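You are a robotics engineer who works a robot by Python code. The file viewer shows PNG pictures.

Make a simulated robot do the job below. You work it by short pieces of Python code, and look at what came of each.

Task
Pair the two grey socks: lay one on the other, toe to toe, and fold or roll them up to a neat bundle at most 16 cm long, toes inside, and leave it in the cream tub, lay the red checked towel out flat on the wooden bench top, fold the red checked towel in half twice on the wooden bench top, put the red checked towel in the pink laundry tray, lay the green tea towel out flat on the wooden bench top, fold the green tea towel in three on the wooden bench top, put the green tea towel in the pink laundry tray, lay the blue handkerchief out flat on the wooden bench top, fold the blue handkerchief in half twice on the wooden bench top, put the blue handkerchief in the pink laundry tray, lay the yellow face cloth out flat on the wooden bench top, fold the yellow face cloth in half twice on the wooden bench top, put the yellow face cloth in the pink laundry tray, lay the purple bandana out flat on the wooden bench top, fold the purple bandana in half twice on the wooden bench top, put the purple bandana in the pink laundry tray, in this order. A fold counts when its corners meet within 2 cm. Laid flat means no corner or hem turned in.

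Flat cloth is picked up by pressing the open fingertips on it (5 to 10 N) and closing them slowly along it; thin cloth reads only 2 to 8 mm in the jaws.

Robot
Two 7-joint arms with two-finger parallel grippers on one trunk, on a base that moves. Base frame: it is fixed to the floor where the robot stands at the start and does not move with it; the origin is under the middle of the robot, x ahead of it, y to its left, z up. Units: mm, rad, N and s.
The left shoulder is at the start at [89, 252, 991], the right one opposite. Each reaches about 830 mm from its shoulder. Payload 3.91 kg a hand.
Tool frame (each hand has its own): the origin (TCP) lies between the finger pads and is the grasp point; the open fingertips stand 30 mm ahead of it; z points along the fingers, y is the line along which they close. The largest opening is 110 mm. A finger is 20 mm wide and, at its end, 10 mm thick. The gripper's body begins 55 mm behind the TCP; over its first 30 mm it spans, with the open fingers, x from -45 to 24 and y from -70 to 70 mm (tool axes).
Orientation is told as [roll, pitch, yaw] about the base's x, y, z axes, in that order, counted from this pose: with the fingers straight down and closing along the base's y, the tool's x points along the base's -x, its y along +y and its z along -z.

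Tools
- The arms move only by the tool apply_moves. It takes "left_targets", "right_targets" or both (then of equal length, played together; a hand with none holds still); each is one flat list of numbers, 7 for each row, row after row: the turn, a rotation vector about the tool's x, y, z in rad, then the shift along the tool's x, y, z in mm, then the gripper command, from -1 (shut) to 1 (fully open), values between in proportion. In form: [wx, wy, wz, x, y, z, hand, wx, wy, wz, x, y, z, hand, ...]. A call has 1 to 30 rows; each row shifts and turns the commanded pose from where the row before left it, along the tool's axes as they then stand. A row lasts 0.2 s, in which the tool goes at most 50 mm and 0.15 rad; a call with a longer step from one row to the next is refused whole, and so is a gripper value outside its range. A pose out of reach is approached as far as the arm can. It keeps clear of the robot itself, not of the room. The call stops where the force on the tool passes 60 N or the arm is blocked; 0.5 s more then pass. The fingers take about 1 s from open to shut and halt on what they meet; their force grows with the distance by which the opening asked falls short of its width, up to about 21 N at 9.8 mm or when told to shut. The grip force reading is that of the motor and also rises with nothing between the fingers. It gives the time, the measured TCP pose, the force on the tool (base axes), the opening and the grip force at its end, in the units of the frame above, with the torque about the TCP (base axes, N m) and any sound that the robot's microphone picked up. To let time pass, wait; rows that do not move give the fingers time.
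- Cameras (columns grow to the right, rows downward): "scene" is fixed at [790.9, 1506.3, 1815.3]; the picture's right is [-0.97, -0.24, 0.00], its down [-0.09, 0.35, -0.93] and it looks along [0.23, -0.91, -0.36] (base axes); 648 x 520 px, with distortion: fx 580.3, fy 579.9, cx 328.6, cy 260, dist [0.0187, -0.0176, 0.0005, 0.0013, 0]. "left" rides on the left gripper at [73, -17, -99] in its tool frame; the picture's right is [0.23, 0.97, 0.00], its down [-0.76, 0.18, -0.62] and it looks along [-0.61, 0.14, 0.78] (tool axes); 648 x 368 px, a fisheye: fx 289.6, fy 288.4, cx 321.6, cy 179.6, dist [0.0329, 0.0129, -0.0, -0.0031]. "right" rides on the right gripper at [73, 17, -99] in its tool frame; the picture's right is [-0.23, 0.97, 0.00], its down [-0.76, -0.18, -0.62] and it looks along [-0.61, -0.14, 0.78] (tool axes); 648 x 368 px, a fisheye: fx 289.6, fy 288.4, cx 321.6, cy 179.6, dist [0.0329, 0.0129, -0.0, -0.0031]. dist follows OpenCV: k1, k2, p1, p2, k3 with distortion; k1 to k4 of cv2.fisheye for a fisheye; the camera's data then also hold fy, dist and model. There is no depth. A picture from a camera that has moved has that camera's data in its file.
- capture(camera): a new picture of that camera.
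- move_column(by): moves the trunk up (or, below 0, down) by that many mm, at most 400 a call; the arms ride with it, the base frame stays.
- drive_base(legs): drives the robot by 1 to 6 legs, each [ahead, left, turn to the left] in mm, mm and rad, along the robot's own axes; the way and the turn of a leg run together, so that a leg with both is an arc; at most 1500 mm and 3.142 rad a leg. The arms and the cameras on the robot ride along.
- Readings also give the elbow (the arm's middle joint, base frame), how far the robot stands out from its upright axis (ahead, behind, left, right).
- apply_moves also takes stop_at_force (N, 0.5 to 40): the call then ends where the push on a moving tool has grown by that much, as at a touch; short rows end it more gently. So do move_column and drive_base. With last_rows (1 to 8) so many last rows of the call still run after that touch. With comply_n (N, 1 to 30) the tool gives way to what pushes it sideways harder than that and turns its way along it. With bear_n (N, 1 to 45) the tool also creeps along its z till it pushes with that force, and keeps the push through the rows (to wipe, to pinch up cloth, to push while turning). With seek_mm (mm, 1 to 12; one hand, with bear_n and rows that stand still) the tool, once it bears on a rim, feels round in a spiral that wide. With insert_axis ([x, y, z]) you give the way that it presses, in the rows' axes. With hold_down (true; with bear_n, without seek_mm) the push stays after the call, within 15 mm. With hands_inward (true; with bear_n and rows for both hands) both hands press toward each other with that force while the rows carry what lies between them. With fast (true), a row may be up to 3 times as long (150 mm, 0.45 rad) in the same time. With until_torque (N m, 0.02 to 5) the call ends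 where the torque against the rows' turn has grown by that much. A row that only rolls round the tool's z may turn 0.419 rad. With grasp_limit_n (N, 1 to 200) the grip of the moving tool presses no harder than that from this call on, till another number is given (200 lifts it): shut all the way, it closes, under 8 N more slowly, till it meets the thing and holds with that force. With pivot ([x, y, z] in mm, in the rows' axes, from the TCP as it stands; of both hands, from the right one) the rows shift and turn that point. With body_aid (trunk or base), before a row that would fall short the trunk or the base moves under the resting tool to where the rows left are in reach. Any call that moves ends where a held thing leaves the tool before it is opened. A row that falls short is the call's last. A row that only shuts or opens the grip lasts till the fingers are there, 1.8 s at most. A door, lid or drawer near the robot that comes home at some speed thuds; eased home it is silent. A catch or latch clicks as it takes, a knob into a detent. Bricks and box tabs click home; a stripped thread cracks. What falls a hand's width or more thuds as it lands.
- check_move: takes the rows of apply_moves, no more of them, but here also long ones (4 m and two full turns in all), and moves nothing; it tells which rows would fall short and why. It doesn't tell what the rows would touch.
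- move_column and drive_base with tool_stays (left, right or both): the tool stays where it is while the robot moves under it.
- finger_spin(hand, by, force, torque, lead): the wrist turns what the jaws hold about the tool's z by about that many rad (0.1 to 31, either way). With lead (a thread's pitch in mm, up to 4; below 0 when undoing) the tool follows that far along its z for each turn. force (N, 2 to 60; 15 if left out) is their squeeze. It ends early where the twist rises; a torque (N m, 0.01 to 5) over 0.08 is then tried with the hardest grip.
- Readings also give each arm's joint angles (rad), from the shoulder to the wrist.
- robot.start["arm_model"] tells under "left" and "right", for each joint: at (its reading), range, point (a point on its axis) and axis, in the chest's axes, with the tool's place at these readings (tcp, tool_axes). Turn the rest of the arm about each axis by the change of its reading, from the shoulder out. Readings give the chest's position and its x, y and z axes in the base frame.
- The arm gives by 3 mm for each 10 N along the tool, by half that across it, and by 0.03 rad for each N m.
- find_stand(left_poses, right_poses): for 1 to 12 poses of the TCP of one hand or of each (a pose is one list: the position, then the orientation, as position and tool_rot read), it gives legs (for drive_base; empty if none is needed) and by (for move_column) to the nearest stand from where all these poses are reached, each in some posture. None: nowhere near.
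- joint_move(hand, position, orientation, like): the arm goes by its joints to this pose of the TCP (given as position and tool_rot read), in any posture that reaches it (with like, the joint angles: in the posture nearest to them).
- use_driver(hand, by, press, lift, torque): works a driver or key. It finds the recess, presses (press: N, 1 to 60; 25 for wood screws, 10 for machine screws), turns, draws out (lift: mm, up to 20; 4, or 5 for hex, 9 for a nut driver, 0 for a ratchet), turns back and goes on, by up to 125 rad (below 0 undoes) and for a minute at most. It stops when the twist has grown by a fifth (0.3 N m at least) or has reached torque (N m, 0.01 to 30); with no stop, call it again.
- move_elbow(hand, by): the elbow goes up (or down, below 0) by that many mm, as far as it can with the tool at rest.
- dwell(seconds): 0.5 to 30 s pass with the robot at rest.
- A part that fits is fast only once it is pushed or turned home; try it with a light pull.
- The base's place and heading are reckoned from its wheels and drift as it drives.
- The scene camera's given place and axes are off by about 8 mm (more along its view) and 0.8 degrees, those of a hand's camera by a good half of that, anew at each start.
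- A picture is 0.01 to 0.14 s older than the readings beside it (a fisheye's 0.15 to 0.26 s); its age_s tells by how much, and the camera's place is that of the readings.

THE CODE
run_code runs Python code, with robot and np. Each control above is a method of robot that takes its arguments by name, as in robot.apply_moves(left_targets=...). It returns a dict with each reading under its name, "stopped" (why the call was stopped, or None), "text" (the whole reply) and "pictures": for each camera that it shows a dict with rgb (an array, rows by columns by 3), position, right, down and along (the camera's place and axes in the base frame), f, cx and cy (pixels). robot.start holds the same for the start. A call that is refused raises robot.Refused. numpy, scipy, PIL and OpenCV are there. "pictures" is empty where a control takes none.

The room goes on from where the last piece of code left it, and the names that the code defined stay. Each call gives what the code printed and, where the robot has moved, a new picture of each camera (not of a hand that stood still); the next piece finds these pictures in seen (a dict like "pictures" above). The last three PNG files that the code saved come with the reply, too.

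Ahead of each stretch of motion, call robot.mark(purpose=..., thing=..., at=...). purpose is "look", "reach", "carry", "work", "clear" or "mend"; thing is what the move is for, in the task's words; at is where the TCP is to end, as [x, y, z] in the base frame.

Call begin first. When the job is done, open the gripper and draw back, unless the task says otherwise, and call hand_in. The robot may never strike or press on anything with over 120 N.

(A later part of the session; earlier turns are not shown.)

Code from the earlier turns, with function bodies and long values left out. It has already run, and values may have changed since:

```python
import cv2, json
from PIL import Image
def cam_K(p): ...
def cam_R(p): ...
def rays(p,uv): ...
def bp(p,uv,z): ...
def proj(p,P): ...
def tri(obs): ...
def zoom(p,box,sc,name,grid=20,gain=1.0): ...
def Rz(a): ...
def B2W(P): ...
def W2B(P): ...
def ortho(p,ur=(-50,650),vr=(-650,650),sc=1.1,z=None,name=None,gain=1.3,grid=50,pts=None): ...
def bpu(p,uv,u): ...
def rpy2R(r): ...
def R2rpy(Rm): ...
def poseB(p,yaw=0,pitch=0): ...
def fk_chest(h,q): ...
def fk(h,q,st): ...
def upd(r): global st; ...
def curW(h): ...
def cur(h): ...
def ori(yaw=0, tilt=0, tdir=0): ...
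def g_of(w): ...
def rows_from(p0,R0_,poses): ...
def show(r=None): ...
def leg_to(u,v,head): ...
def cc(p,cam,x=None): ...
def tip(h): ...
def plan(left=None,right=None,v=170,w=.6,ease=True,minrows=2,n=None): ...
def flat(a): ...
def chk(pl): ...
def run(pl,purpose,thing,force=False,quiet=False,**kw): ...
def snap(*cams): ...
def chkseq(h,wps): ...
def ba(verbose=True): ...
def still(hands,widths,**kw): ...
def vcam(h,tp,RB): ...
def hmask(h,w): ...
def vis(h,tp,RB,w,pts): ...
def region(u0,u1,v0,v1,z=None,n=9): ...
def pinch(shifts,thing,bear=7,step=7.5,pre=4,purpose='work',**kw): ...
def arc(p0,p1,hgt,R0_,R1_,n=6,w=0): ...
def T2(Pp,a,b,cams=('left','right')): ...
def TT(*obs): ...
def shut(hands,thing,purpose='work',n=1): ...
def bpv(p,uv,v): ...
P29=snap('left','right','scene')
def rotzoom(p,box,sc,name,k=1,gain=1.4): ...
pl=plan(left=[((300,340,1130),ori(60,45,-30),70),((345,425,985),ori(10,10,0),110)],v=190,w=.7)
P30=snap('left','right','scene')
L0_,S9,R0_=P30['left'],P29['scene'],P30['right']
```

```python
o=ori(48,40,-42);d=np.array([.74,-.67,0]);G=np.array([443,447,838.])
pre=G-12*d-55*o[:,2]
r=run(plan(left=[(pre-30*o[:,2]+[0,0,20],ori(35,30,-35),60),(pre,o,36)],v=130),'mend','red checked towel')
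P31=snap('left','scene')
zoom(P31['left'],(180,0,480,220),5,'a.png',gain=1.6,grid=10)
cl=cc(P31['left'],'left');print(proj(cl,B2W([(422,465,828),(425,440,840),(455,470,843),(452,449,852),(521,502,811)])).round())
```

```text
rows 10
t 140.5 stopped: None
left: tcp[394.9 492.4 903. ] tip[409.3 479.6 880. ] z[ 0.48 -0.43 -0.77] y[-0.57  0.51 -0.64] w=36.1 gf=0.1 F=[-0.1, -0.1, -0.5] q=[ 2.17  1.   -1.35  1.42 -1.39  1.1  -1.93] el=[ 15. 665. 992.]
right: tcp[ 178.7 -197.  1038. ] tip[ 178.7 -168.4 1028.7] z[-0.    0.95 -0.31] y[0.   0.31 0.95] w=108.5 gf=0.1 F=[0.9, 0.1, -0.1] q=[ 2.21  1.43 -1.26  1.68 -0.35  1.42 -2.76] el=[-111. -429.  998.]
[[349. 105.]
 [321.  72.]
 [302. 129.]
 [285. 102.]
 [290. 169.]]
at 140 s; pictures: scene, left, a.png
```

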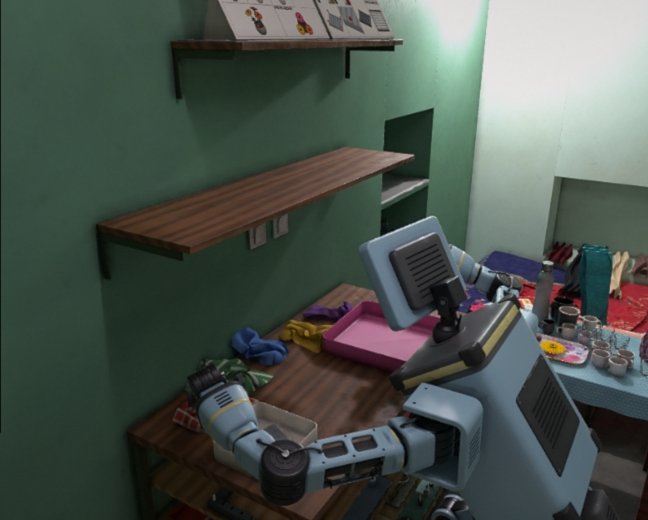

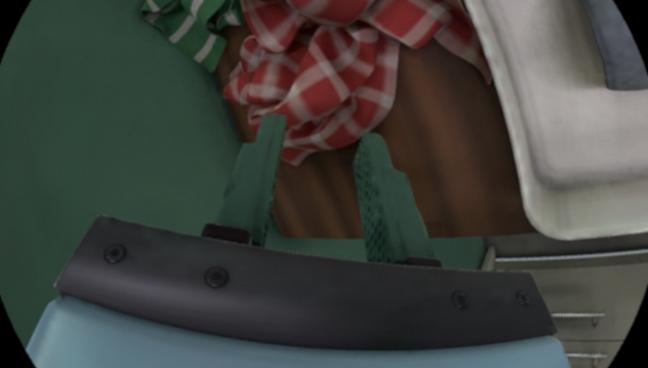

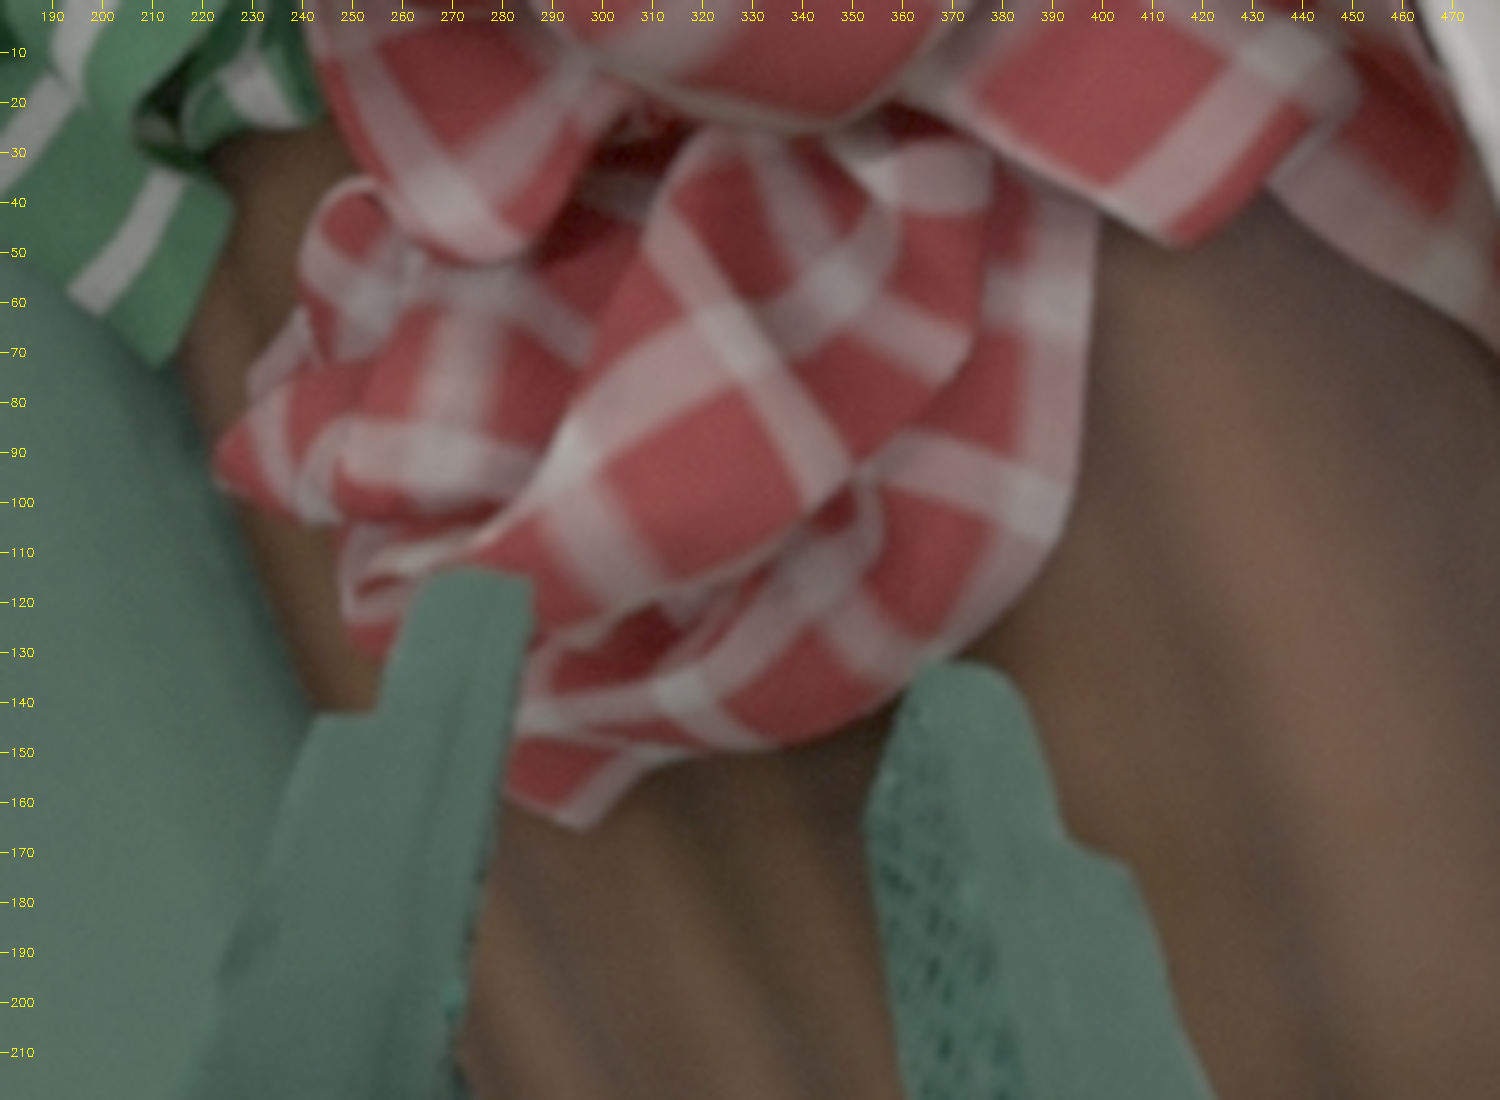

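```python
L1_=P31['left']
for n,a,b in [('K',(415,49),(343,66)),('stripe on hem a',(406,44),(338,68)),('hem a root',(368,22),(320,72)),('x',(432,12),(337,42)),('far',(296,165),(333,166)),('h',(349,94),(336,108)),('h x',(327,68),(314,108)),('tubtip',(490,83),(371,46))]:
    print(n,TT((L1_,'left',a),(L0_,'left',b)))
zoom(L1_,(330,0,520,110),7.5,'a.png',gain=1.7,grid=10);zoom(L0_,(270,0,390,95),10,'b.png',gain=1.7,grid=10)
```

```text
K (array([368., 448., 831.]), [1.2, 1.2])
stripe on hem a (array([371., 444., 833.]), [1.2, 1.2])
hem a root (array([378., 428., 846.]), [1.2, 1.2])
x (array([351., 433., 827.]), [0.8, 0.8])
far (array([521., 502., 805.]), [2.5, 2.5])
h (array([412., 459., 839.]), [0.4, 0.4])
h x (array([422., 439., 837.]), [0.7, 0.7])
tubtip (array([343., 474., 801.]), [6.2, 6.2])
at 140 s; pictures: a.png, b.png
```

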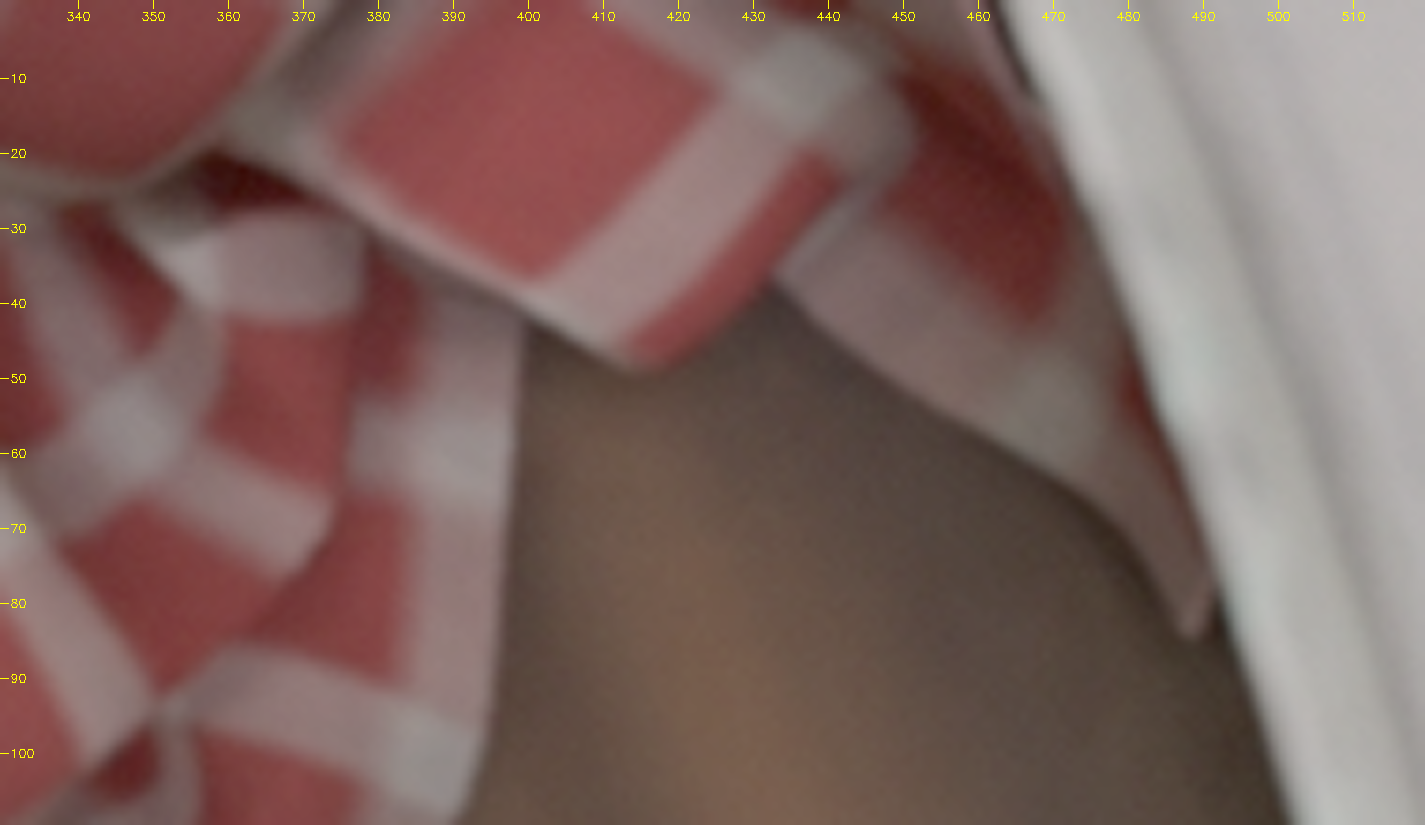

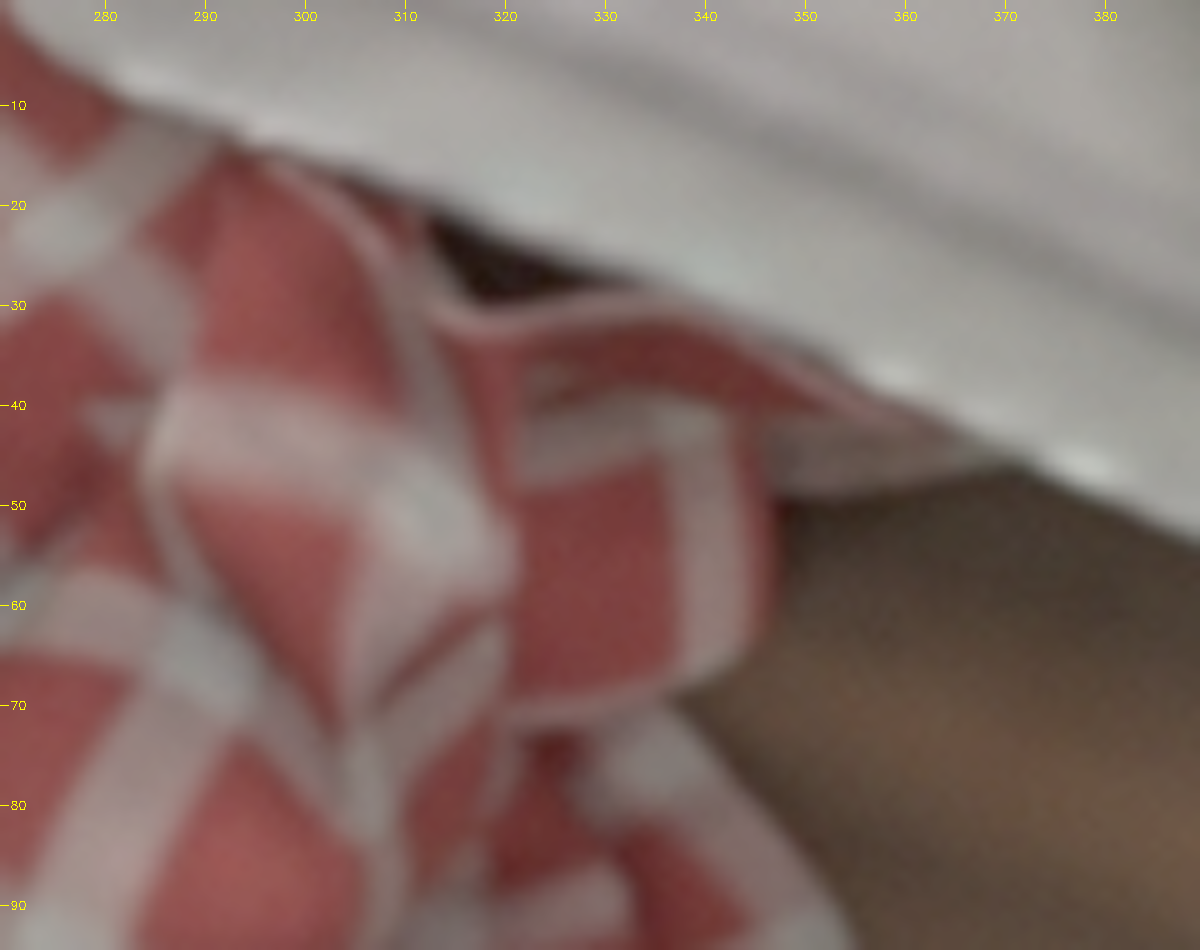

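```python
o=ori(0,28,0)
r=run(plan(left=[((455,490,895),ori(20,30,-15),44),((490,492,850),o,44)],v=120),'mend','red checked towel')
P32=snap('left')
zoom(P32['left'],(180,0,480,220),5,'a.png',gain=1.6,grid=10)
cl=cc(P32['left'],'left');print(proj(cl,B2W([(521,502,805),(523,478,833),(511,470,803),(511,514,803)])).round())
```

```text
rows 11
t 143.5 stopped: None
left: tcp[476.2 488.2 878.9] tip[490.4 488.2 852.5] z[ 0.47 -0.   -0.88] y[ 0.  1. -0.] w=43.3 gf=0.0 F=[0.0, -0.5, 0.1] q=[ 2.27  0.65 -1.52  1.04 -1.76  1.23 -2.73] el=[  95.  578. 1014.]
right: tcp[ 178.7 -197.2 1037.8] tip[ 178.7 -168.6 1028.5] z[-0.    0.95 -0.31] y[0.   0.31 0.95] w=108.5 gf=0.2 F=[0.0, 0.3, -0.3] q=[ 2.21  1.43 -1.26  1.69 -0.35  1.42 -2.76] el=[-111. -429.  998.]
[[338. 108.]
 [296. 138.]
 [292.  87.]
 [359. 100.]]
at 144 s; pictures: scene, left, a.png
```

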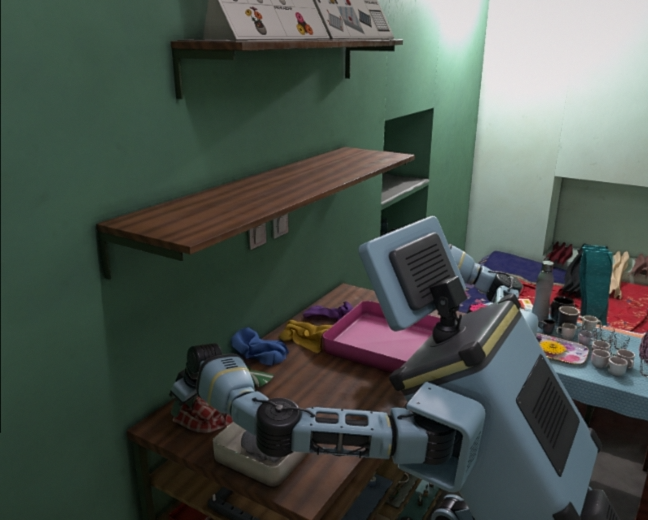

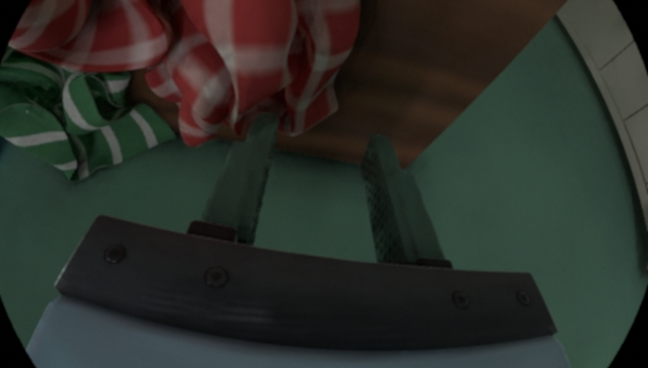

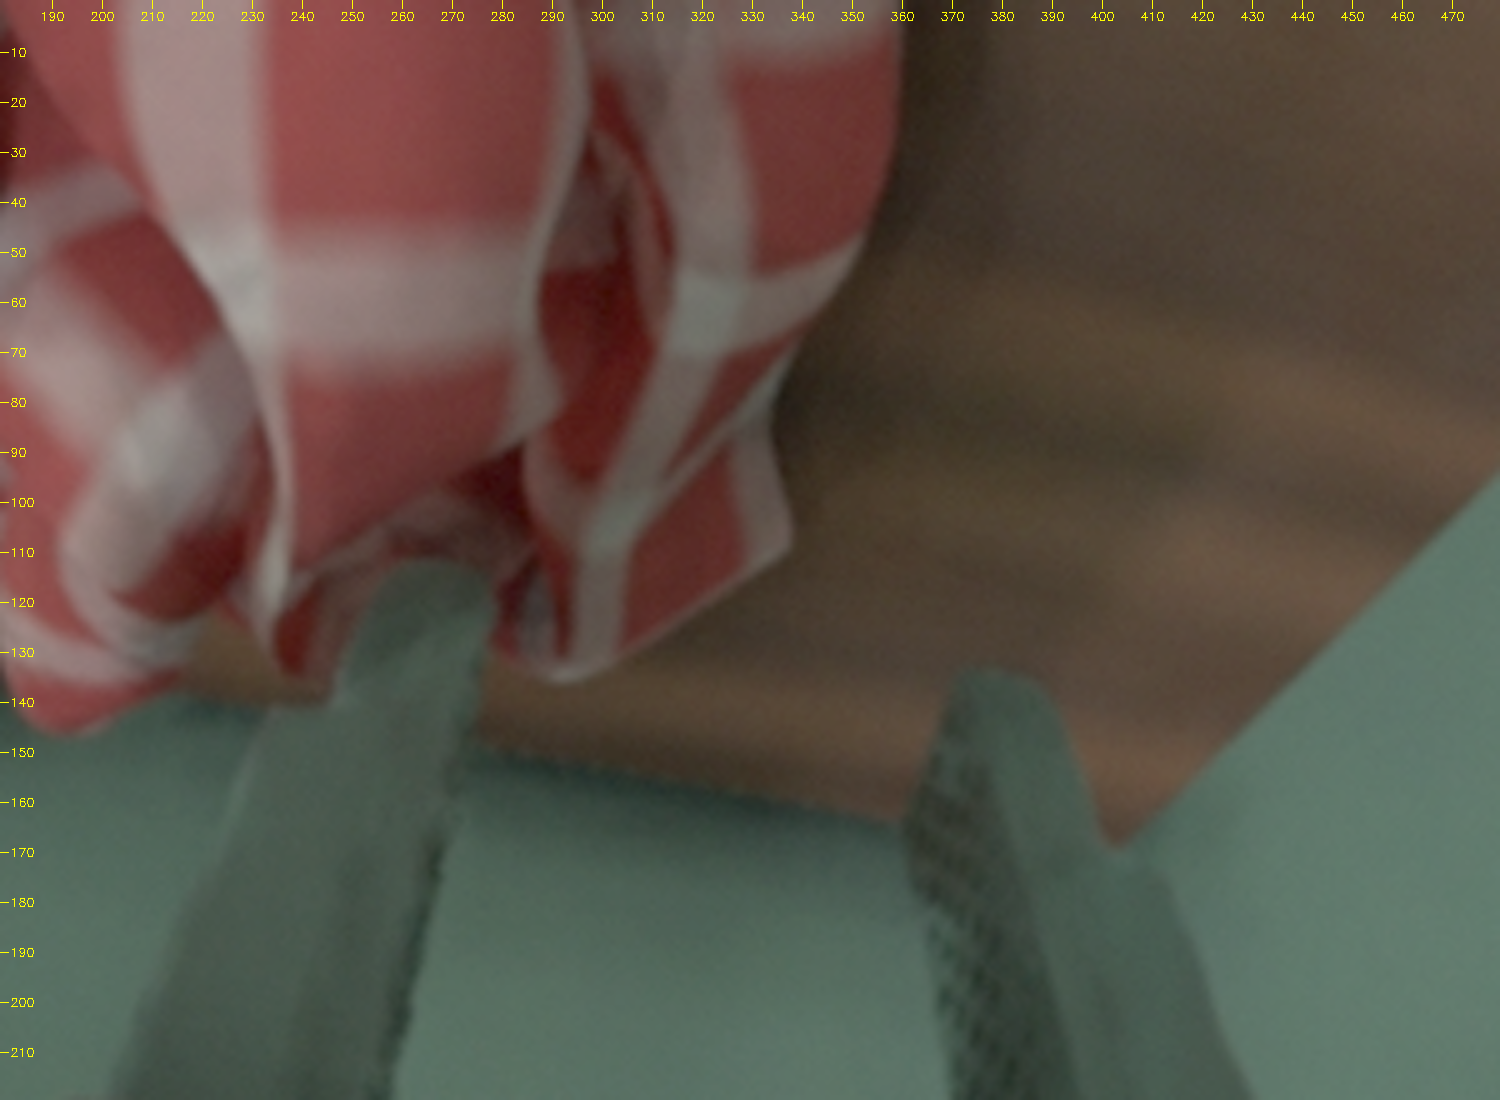

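```python
r=run(plan(left=[((503,493,828),o,44),((512,492,810),o,44)],v=70),'mend','red checked towel',quiet=True)
r=run(plan(left=[((512,486,810),o,0)],n=4,ease=False),'mend','red checked towel')
P33=snap('left')
zoom(P33['left'],(200,20,460,220),4,'a.png',gain=1.8,grid=10)
```

```text
rows 4
t 146.8 stopped: None
left: tcp[495.4 486.2 838.1] tip[509.5 486.3 811.6] z[ 0.47  0.   -0.88] y[0. 1. 0.] w=4.1 gf=1.8 F=[-0.7, 0.1, -0.2] q=[ 2.2   0.57 -1.52  0.9  -1.77  1.15 -2.78] el=[104. 555. 992.]
right: tcp[ 178.7 -197.2 1037.8] tip[ 178.7 -168.6 1028.5] z[-0.    0.95 -0.31] y[0.   0.31 0.95] w=108.5 gf=0.2 F=[-0.2, -0.3, 0.2] q=[ 2.21  1.43 -1.26  1.68 -0.35  1.42 -2.76] el=[-110. -428. 1001.]
at 147 s; pictures: scene, left, a.png
```

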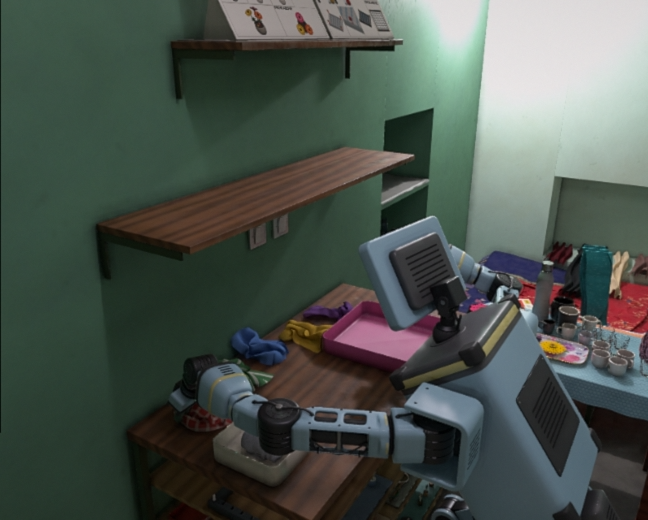

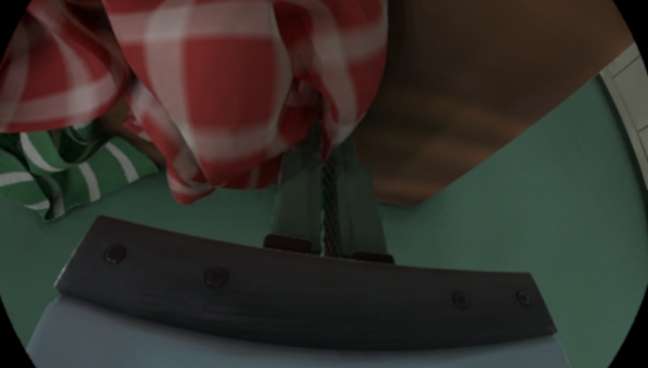

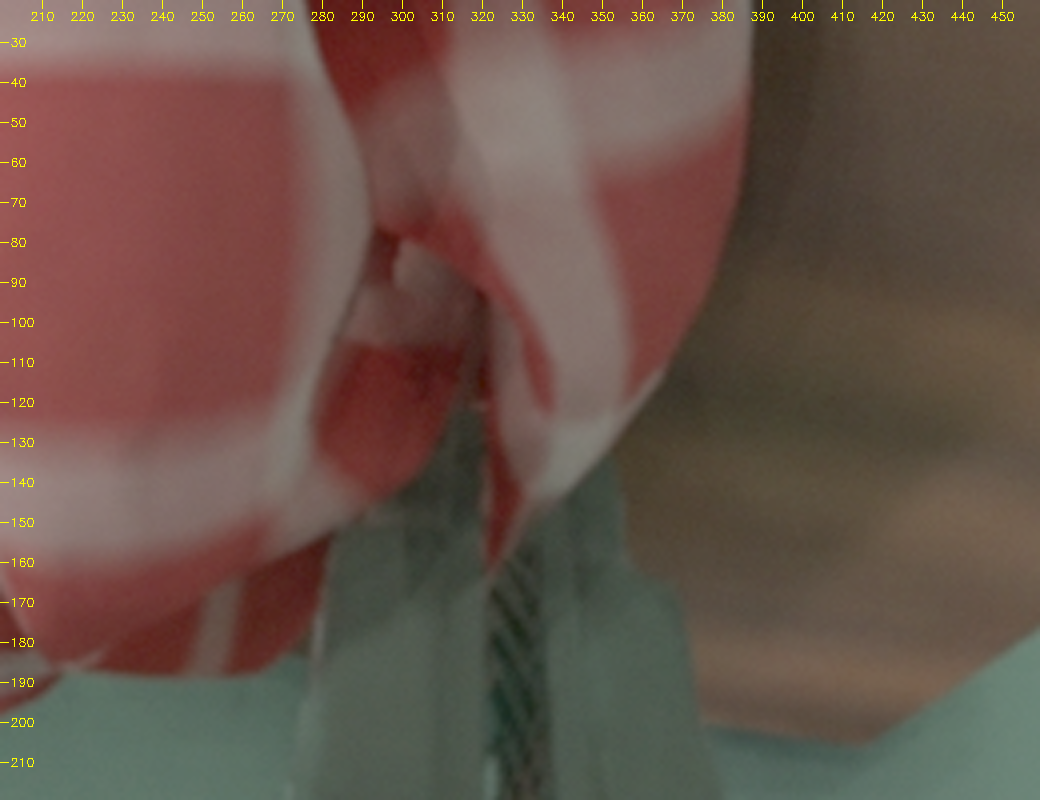

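```python
r=still(['left'],[0,0,0]);print(r['text'])
```

```text
t 147.5 stopped: None
left: tcp[495.4 486.2 838. ] tip[509.5 486.2 811.5] z[ 0.47  0.   -0.88] y[0. 1. 0.] w=4.1 gf=2.2 F=[-0.2, 0.2, 1.6] q=[ 2.2   0.57 -1.52  0.9  -1.77  1.15 -2.79] el=[104. 555. 992.]
right: tcp[ 178.6 -197.2 1037.8] tip[ 178.6 -168.7 1028.5] z[-0.    0.95 -0.31] y[0.   0.31 0.95] w=108.5 gf=0.1 F=[-0.9, -0.4, 0.2] q=[ 2.21  1.43 -1.26  1.69 -0.35  1.42 -2.76] el=[-109. -428. 1002.]
time_s: 147.5
left_position: [1514.4, 308.2, 838.0]
left_tool_rot: [0.002, -0.489, -0.298]
left_contact_force: [-0.2, 0.2, 1.6]
left_mean force: [0.28, 0.34, 0.61]
left_ft_torque: [0.04, -0.04, 0.04]
left_width: 4.1
left_gripper_force: 2.2
left_joint angles: [2.203, 0.569, -1.52, 0.899, -1.768, 1.148, -2.786]
left_elbow: [1159.9, 488.1, 991.5]
right_position: [1012.6, -253.6, 1037.8]
right_tool_rot: [1.257, 0.001, -0.295]
right_contact_force: [-0.9, -0.4, 0.2]
right_mean force: [-0.22, -0.05, 0.04]
right_ft_torque: [-0.01, 0.0, 0.0]
right_width: 108.5
right_gripper_force: 0.1
right_joint angles: [2.206, 1.426, -1.262, 1.686, -0.349, 1.424, -2.758]
right_elbow: [670.1, -391.2, 1002.4]
left joints allow a turn about the tool's z of: [0.175, -5.76]
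trunk travel left (down, up): [-252.0, 262.0]
robot x, y, heading: [682.7, 211.3, -0.291]
stands out: [798.0, 321.0, 469.0, 638.0]
chest position: [745.9, 189.2, 1003.0]
chest axes: [[0.7731, -0.2318, -0.5904], [0.2872, 0.9579, 0.0], [0.5655, -0.1696, 0.8071]]
at 148 s; pictures: scene
```

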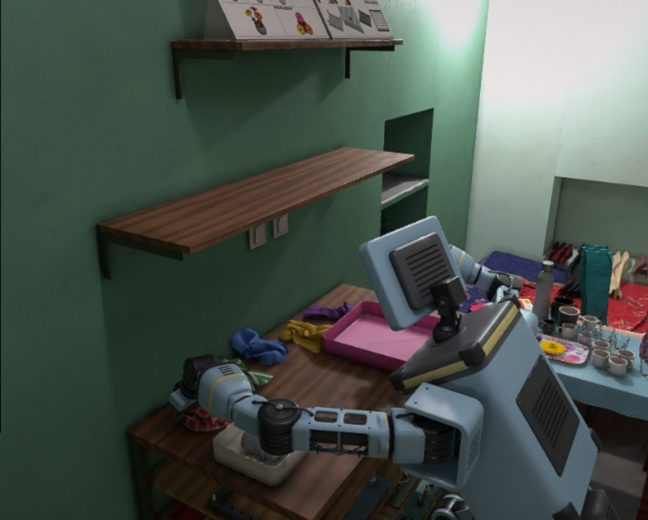

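```python
robot.mark(purpose='mend',thing='red checked towel',at=flat(curW('left')[0]))
r=still(['left'],[7,0])
```

```text
t 148.3 stopped: None
left: tcp[495.4 486.2 838.3] tip[509.4 486.2 811.8] z[ 0.47  0.   -0.88] y[0. 1. 0.] w=2.8 gf=17.3 F=[-0.2, 1.3, 0.8] q=[ 2.2   0.57 -1.52  0.9  -1.77  1.15 -2.79] el=[104. 555. 992.]
right: tcp[ 178.6 -197.1 1037.8] tip[ 178.6 -168.6 1028.5] z[-0.    0.95 -0.31] y[0.   0.31 0.95] w=108.5 gf=0.1 F=[0.3, 0.0, 0.5] q=[ 2.21  1.43 -1.26  1.69 -0.35  1.42 -2.76] el=[-109. -428. 1002.]
at 148 s; pictures: scene
```

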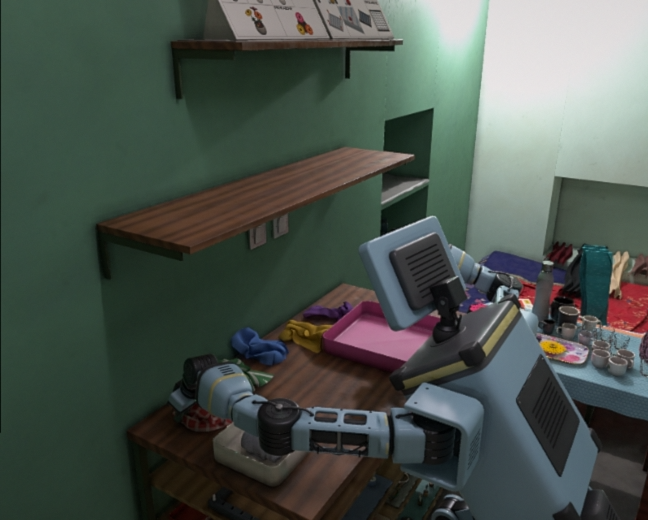

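```python
Lw=[((495,480,900),ori(15,35,-10),0),((450,440,1080),ori(60,58,-30)),((395,375,1240),ori(95,80,-43)),((340,285,1262),ori(105,86,-50)),((250,210,1295),ori(110,86,-55))]
pl=plan(left=Lw,v=150,w=.65)
r=run(pl,'carry','red checked towel')
P34=snap('left','right','scene')
zoom(P34['scene'],(220,220,420,460),5,'a.png',gain=1.5,grid=20)
zoom(P34['right'],(220,0,600,170),4,'b.png',gain=1.4)
```

```text
rows 27
t 154.2 stopped: None
left: tcp[ 236.8  234.1 1294.7] tip[ 253.9  209.6 1292.5] z[ 0.57 -0.82 -0.07] y[-0.8  -0.54 -0.26] w=2.5 gf=17.4 F=[-0.3, 0.1, -1.1] q=[ 2.65  0.76 -1.12  1.79 -1.48  0.76  0.13] el=[  38.  613. 1118.]
right: tcp[ 178.7 -197.3 1038. ] tip[ 178.7 -168.7 1028.7] z[-0.    0.95 -0.31] y[0.   0.31 0.95] w=108.5 gf=0.1 F=[-0.6, -0.3, 1.0] q=[ 2.22  1.43 -1.28  1.68 -0.35  1.42 -2.76] el=[-111. -427. 1003.]
at 155 s; pictures: scene, left, a.png, b.png
```

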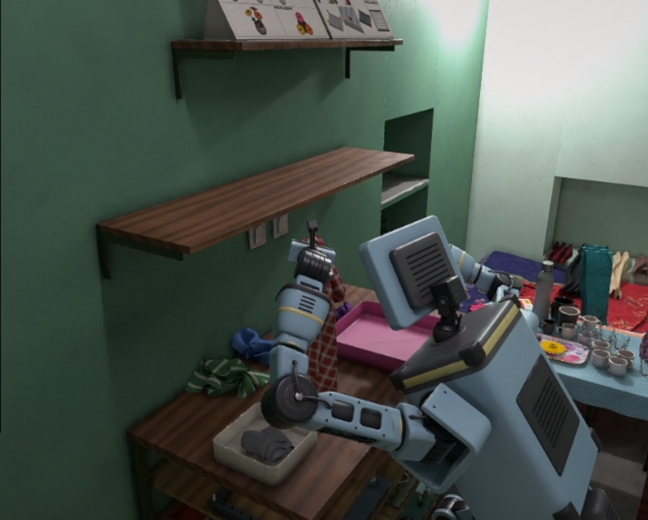

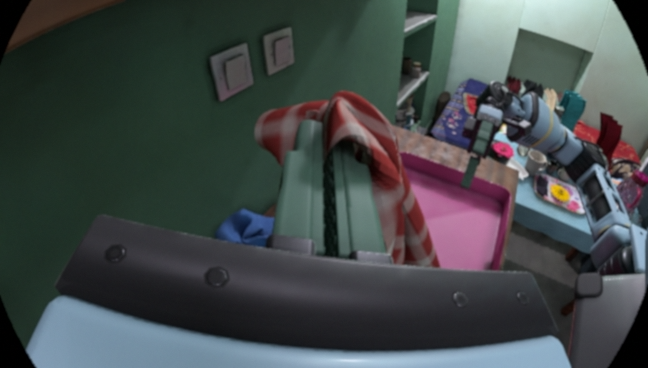

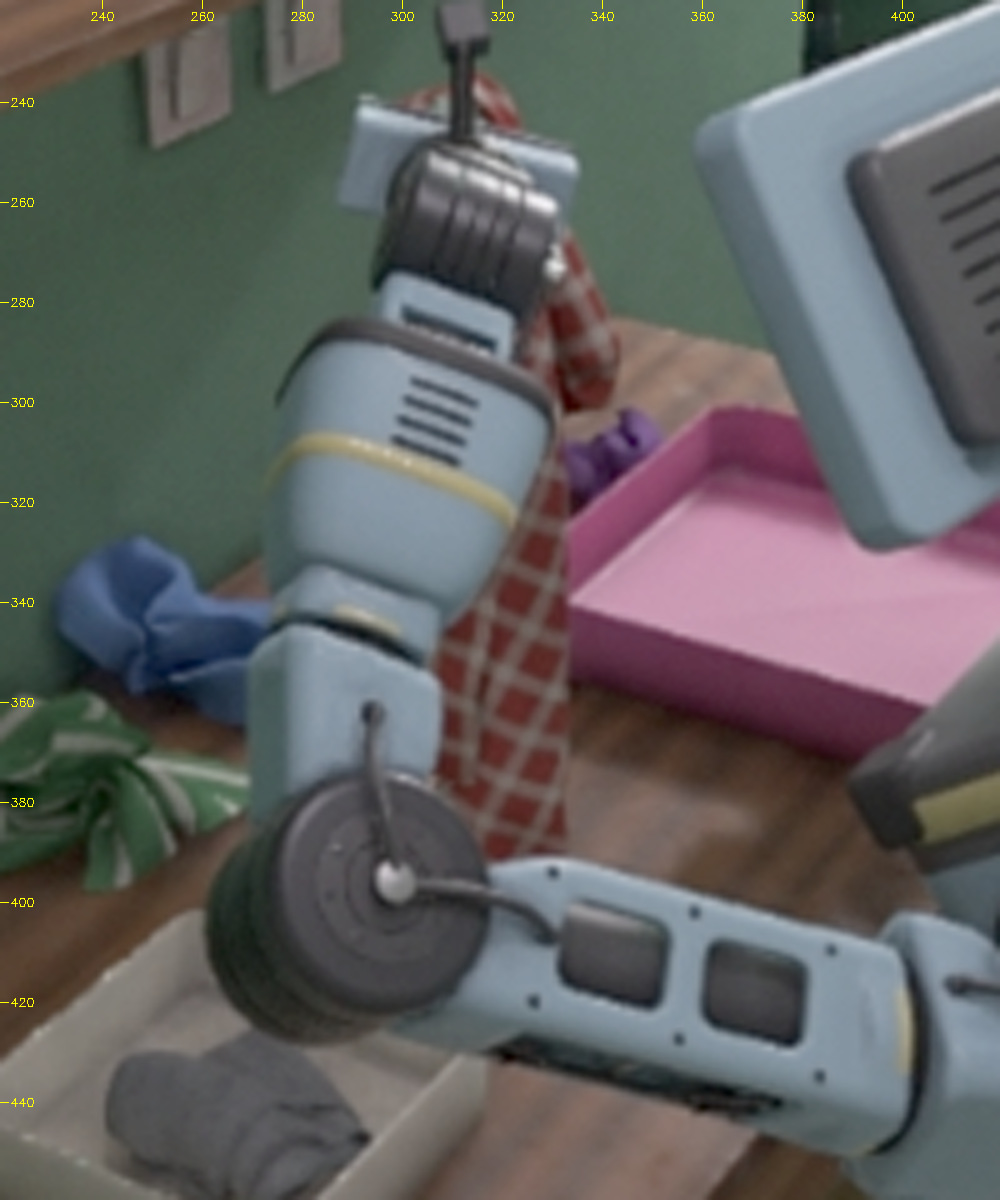

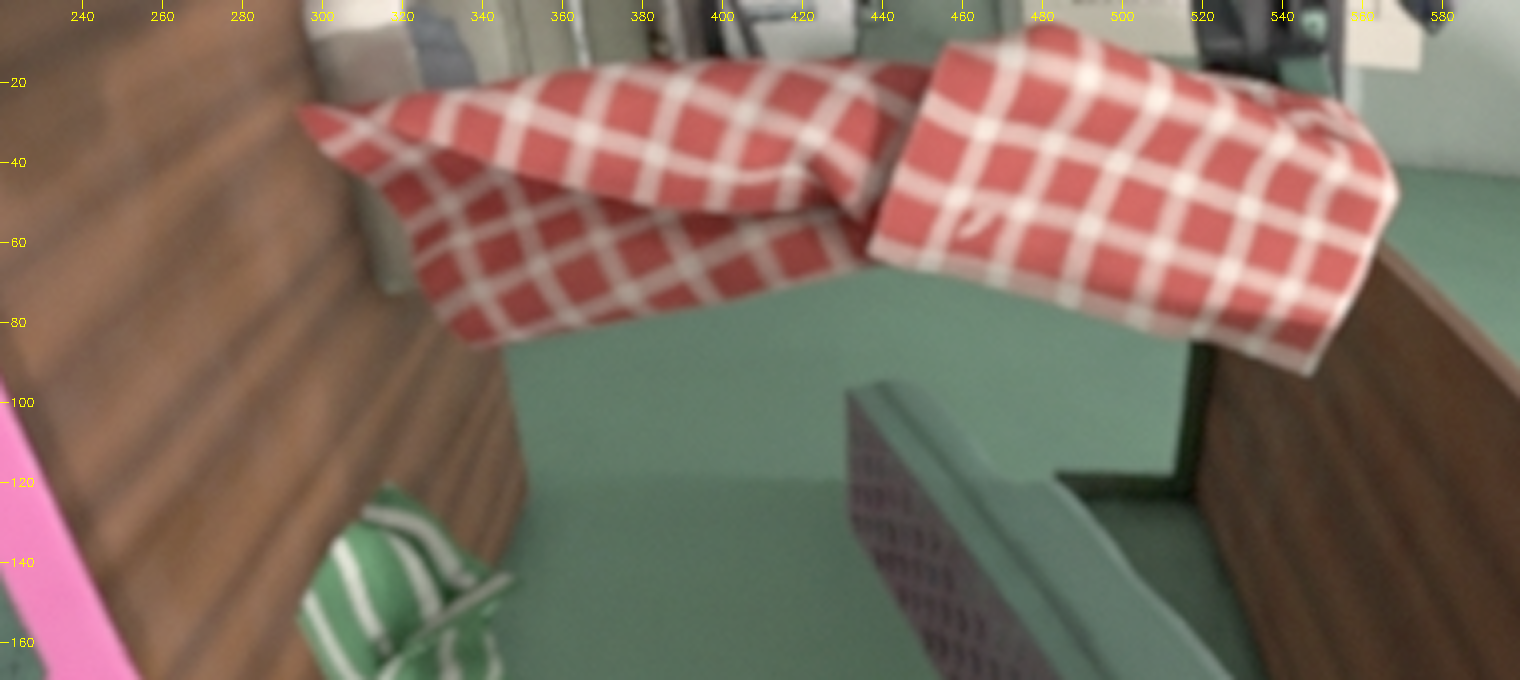

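```python
def planeview(p,O,ex,ey,xr,yr,sc=2,name=None,gain=1.4,grid=50):
    """view of the plane O+x*ex+y*ey (bench frame), x to the right, y up"""
    H=int((yr[1]-yr[0])*sc);W=int((xr[1]-xr[0])*sc)
    xx,yy=np.meshgrid(xr[0]+np.arange(W)/sc,yr[1]-np.arange(H)/sc)
    uv=proj(p,B2W(np.array(O,float)+xx.reshape(-1,1)*np.array(ex,float)+yy.reshape(-1,1)*np.array(ey,float))).astype(np.float32)
    im=cv2.remap(p['rgb'],uv[:,0].reshape(H,W),uv[:,1].reshape(H,W),cv2.INTER_CUBIC);im=(255*(im/255.)**(1/gain)).astype(np.uint8)
    ov=im.copy()
    for y in range(int(np.ceil(yr[0]/grid))*grid,int(yr[1])+1,grid): Y=int((yr[1]-y)*sc);cv2.line(ov,(0,Y),(W,Y),(255,255,255),1)
    for x in range(int(np.ceil(xr[0]/grid))*grid,int(xr[1])+1,grid): X=int((x-xr[0])*sc);cv2.line(ov,(X,0),(X,H),(255,255,255),1)
    im=cv2.addWeighted(ov,.2,im,.8,0)
    for y in range(int(np.ceil(yr[0]/grid))*grid,int(yr[1])+1,grid): cv2.putText(im,str(y),(2,int((yr[1]-y)*sc)+4),0,.42,(255,255,0),1)
    for x in range(int(np.ceil(xr[0]/grid))*grid,int(xr[1])+1,grid): cv2.putText(im,str(x),(int((x-xr[0])*sc)-14,12),0,.42,(255,255,0),1)
    if name: Image.fromarray(im).save(name)
    else: return im
planeview(cc(P34['right'],'right'),(0,195,0),(1,0,0),(0,0,1),(130,450),(780,1380),sc=2,name='a.png')
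zoom(P34['left'],(230,70,470,280),5,'b.png',gain=1.5,grid=10)
```

```text
at 155 s; pictures: a.png, b.png
```

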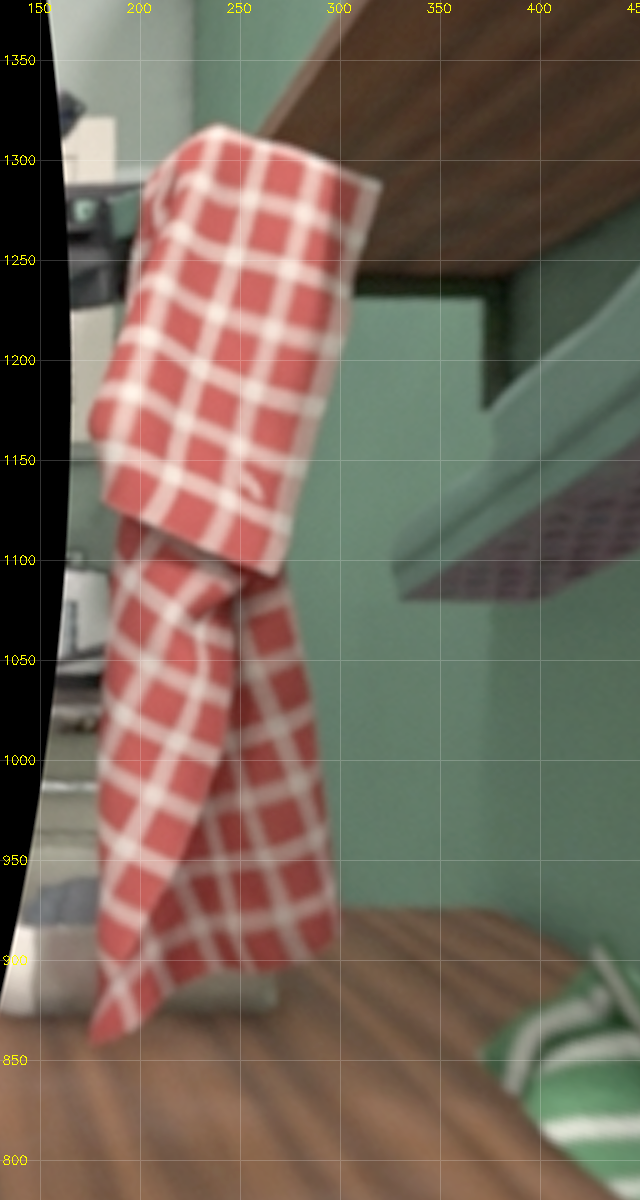

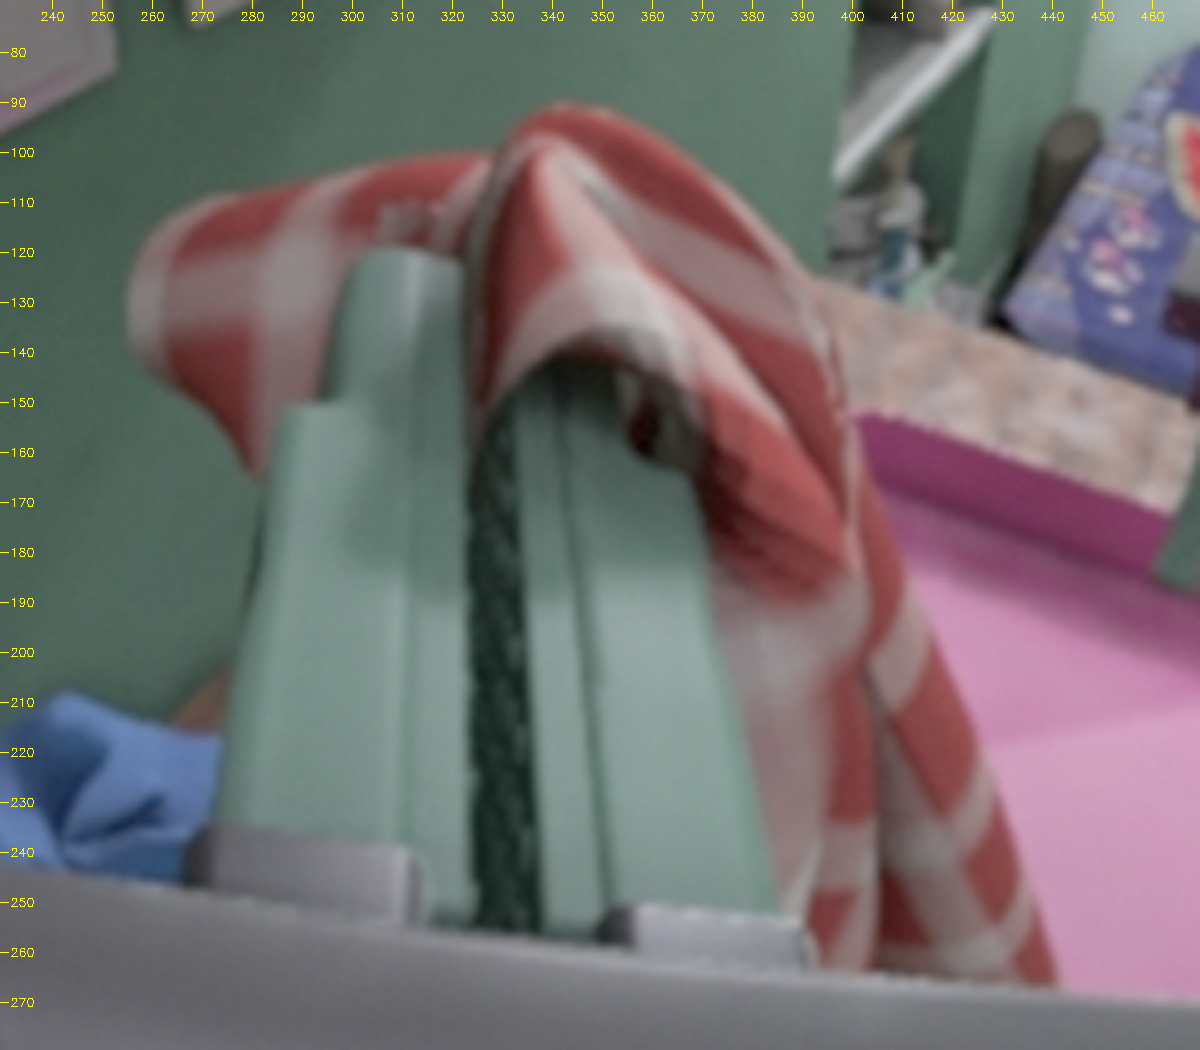

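```python
pl=plan(right=[((185,-60,985),ori(-45,68,90),100),((190,55,925),ori(-90,68,90),90)],v=150,w=.7)
r=run(pl,'reach','red checked towel')
P35=snap('right','scene')
zoom(P35['right'],(150,0,560,200),3.7,'b.png',gain=1.4,grid=10)
```

```text
rows 13
t 161.8 stopped: None
left: tcp[ 236.4  234.  1295. ] tip[ 253.5  209.5 1292.8] z[ 0.57 -0.82 -0.07] y[-0.8  -0.54 -0.26] w=2.5 gf=17.6 F=[0.2, 0.1, -0.4] q=[ 2.64  0.77 -1.12  1.8  -1.48  0.76  0.14] el=[  37.  613. 1116.]
right: tcp[191.7  25.  935.9] tip[191.8  52.8 924.6] z[ 0.    0.93 -0.38] y[ 1. -0. -0.] w=90.3 gf=0.0 F=[0.4, 0.2, 0.5] q=[ 2.29  1.1  -1.65  2.06 -0.56  0.7  -1.09] el=[ -10. -388. 1009.]
at 162 s; pictures: scene, right, b.png
```

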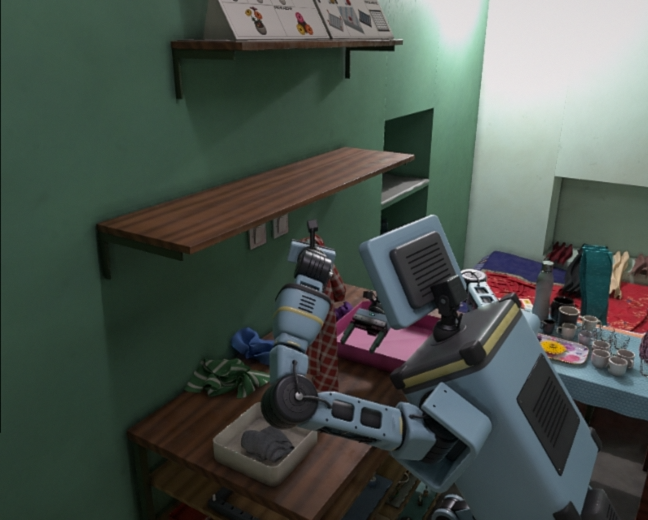

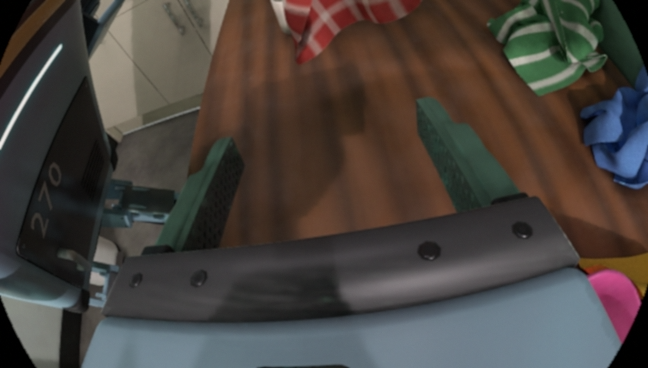

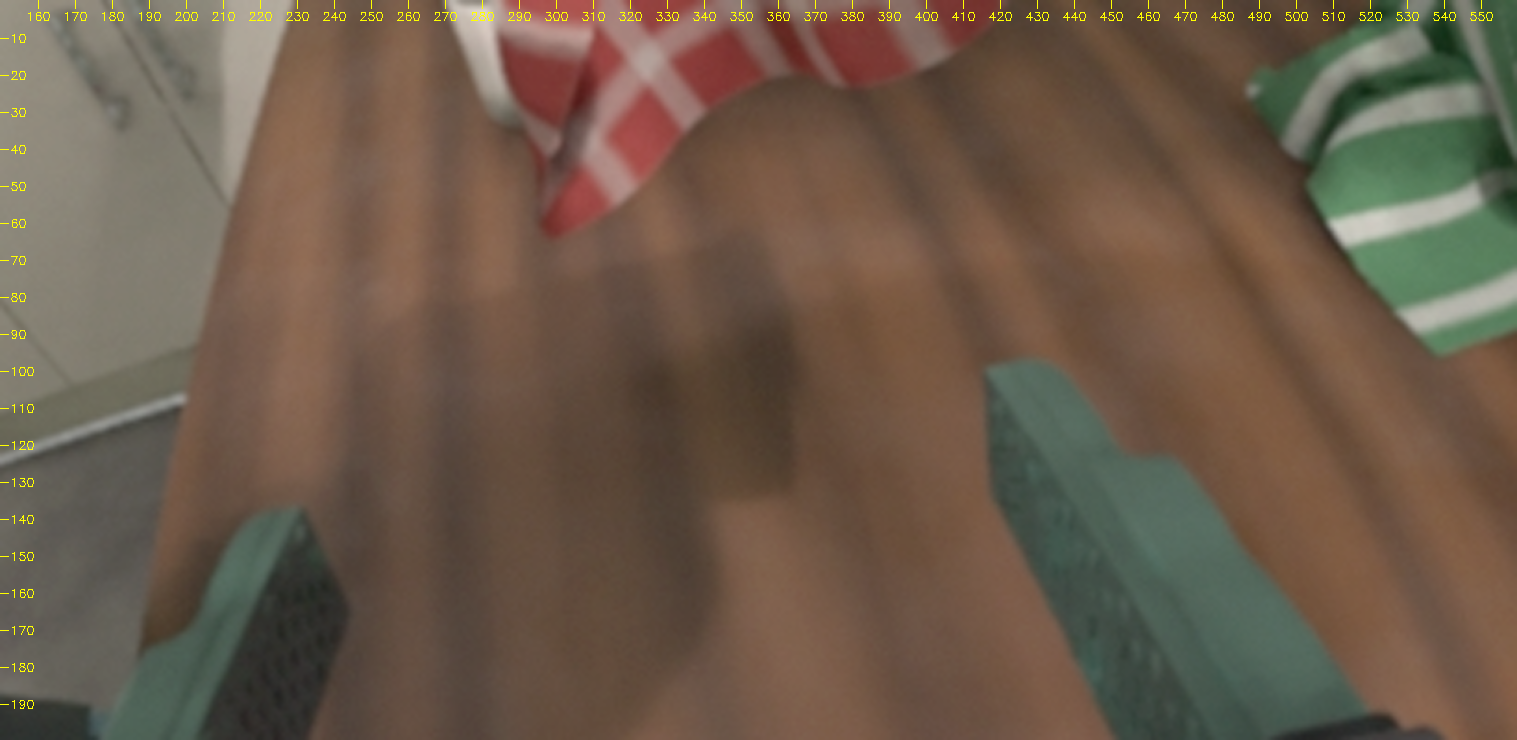

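```python
Ra,Rb=P34['right'],P35['right']
for n,a,b in [('tip',(294,26.5),(297.5,63)),('stripe1 hem',(302,36),(317,52)),('x1',(310,32),(309,38)),('x2',(321,39),(325,16)),('hem2',(317,50),(338,32)),('hem low',(326,70),(380,23))]:
    print(n,TT((Ra,'right',a),(Rb,'right',b)))
zoom(Ra,(285,10,365,95),12,'a.png',gain=1.3,grid=10);zoom(Rb,(270,0,430,75),8,'b.png',gain=1.3,grid=10)
print(TT((Ra,'right',(337,87)),(P35['scene'],'scene',(333,388))))
```

```text
tip (array([170., 185., 868.]), [5.3, 5.3])
stripe1 hem (array([190., 186., 876.]), [4.0, 4.0])
x1 (array([186., 188., 892.]), [4.1, 4.1])
x2 (array([205., 201., 904.]), [4.0, 4.0])
hem2 (array([213., 163., 907.]), [4.9, 4.9])
hem low (array([245., 148., 919.]), [4.5, 4.5])
(array([244., 171., 882.]), [59.7, 59.7])
at 162 s; pictures: a.png, b.png
```

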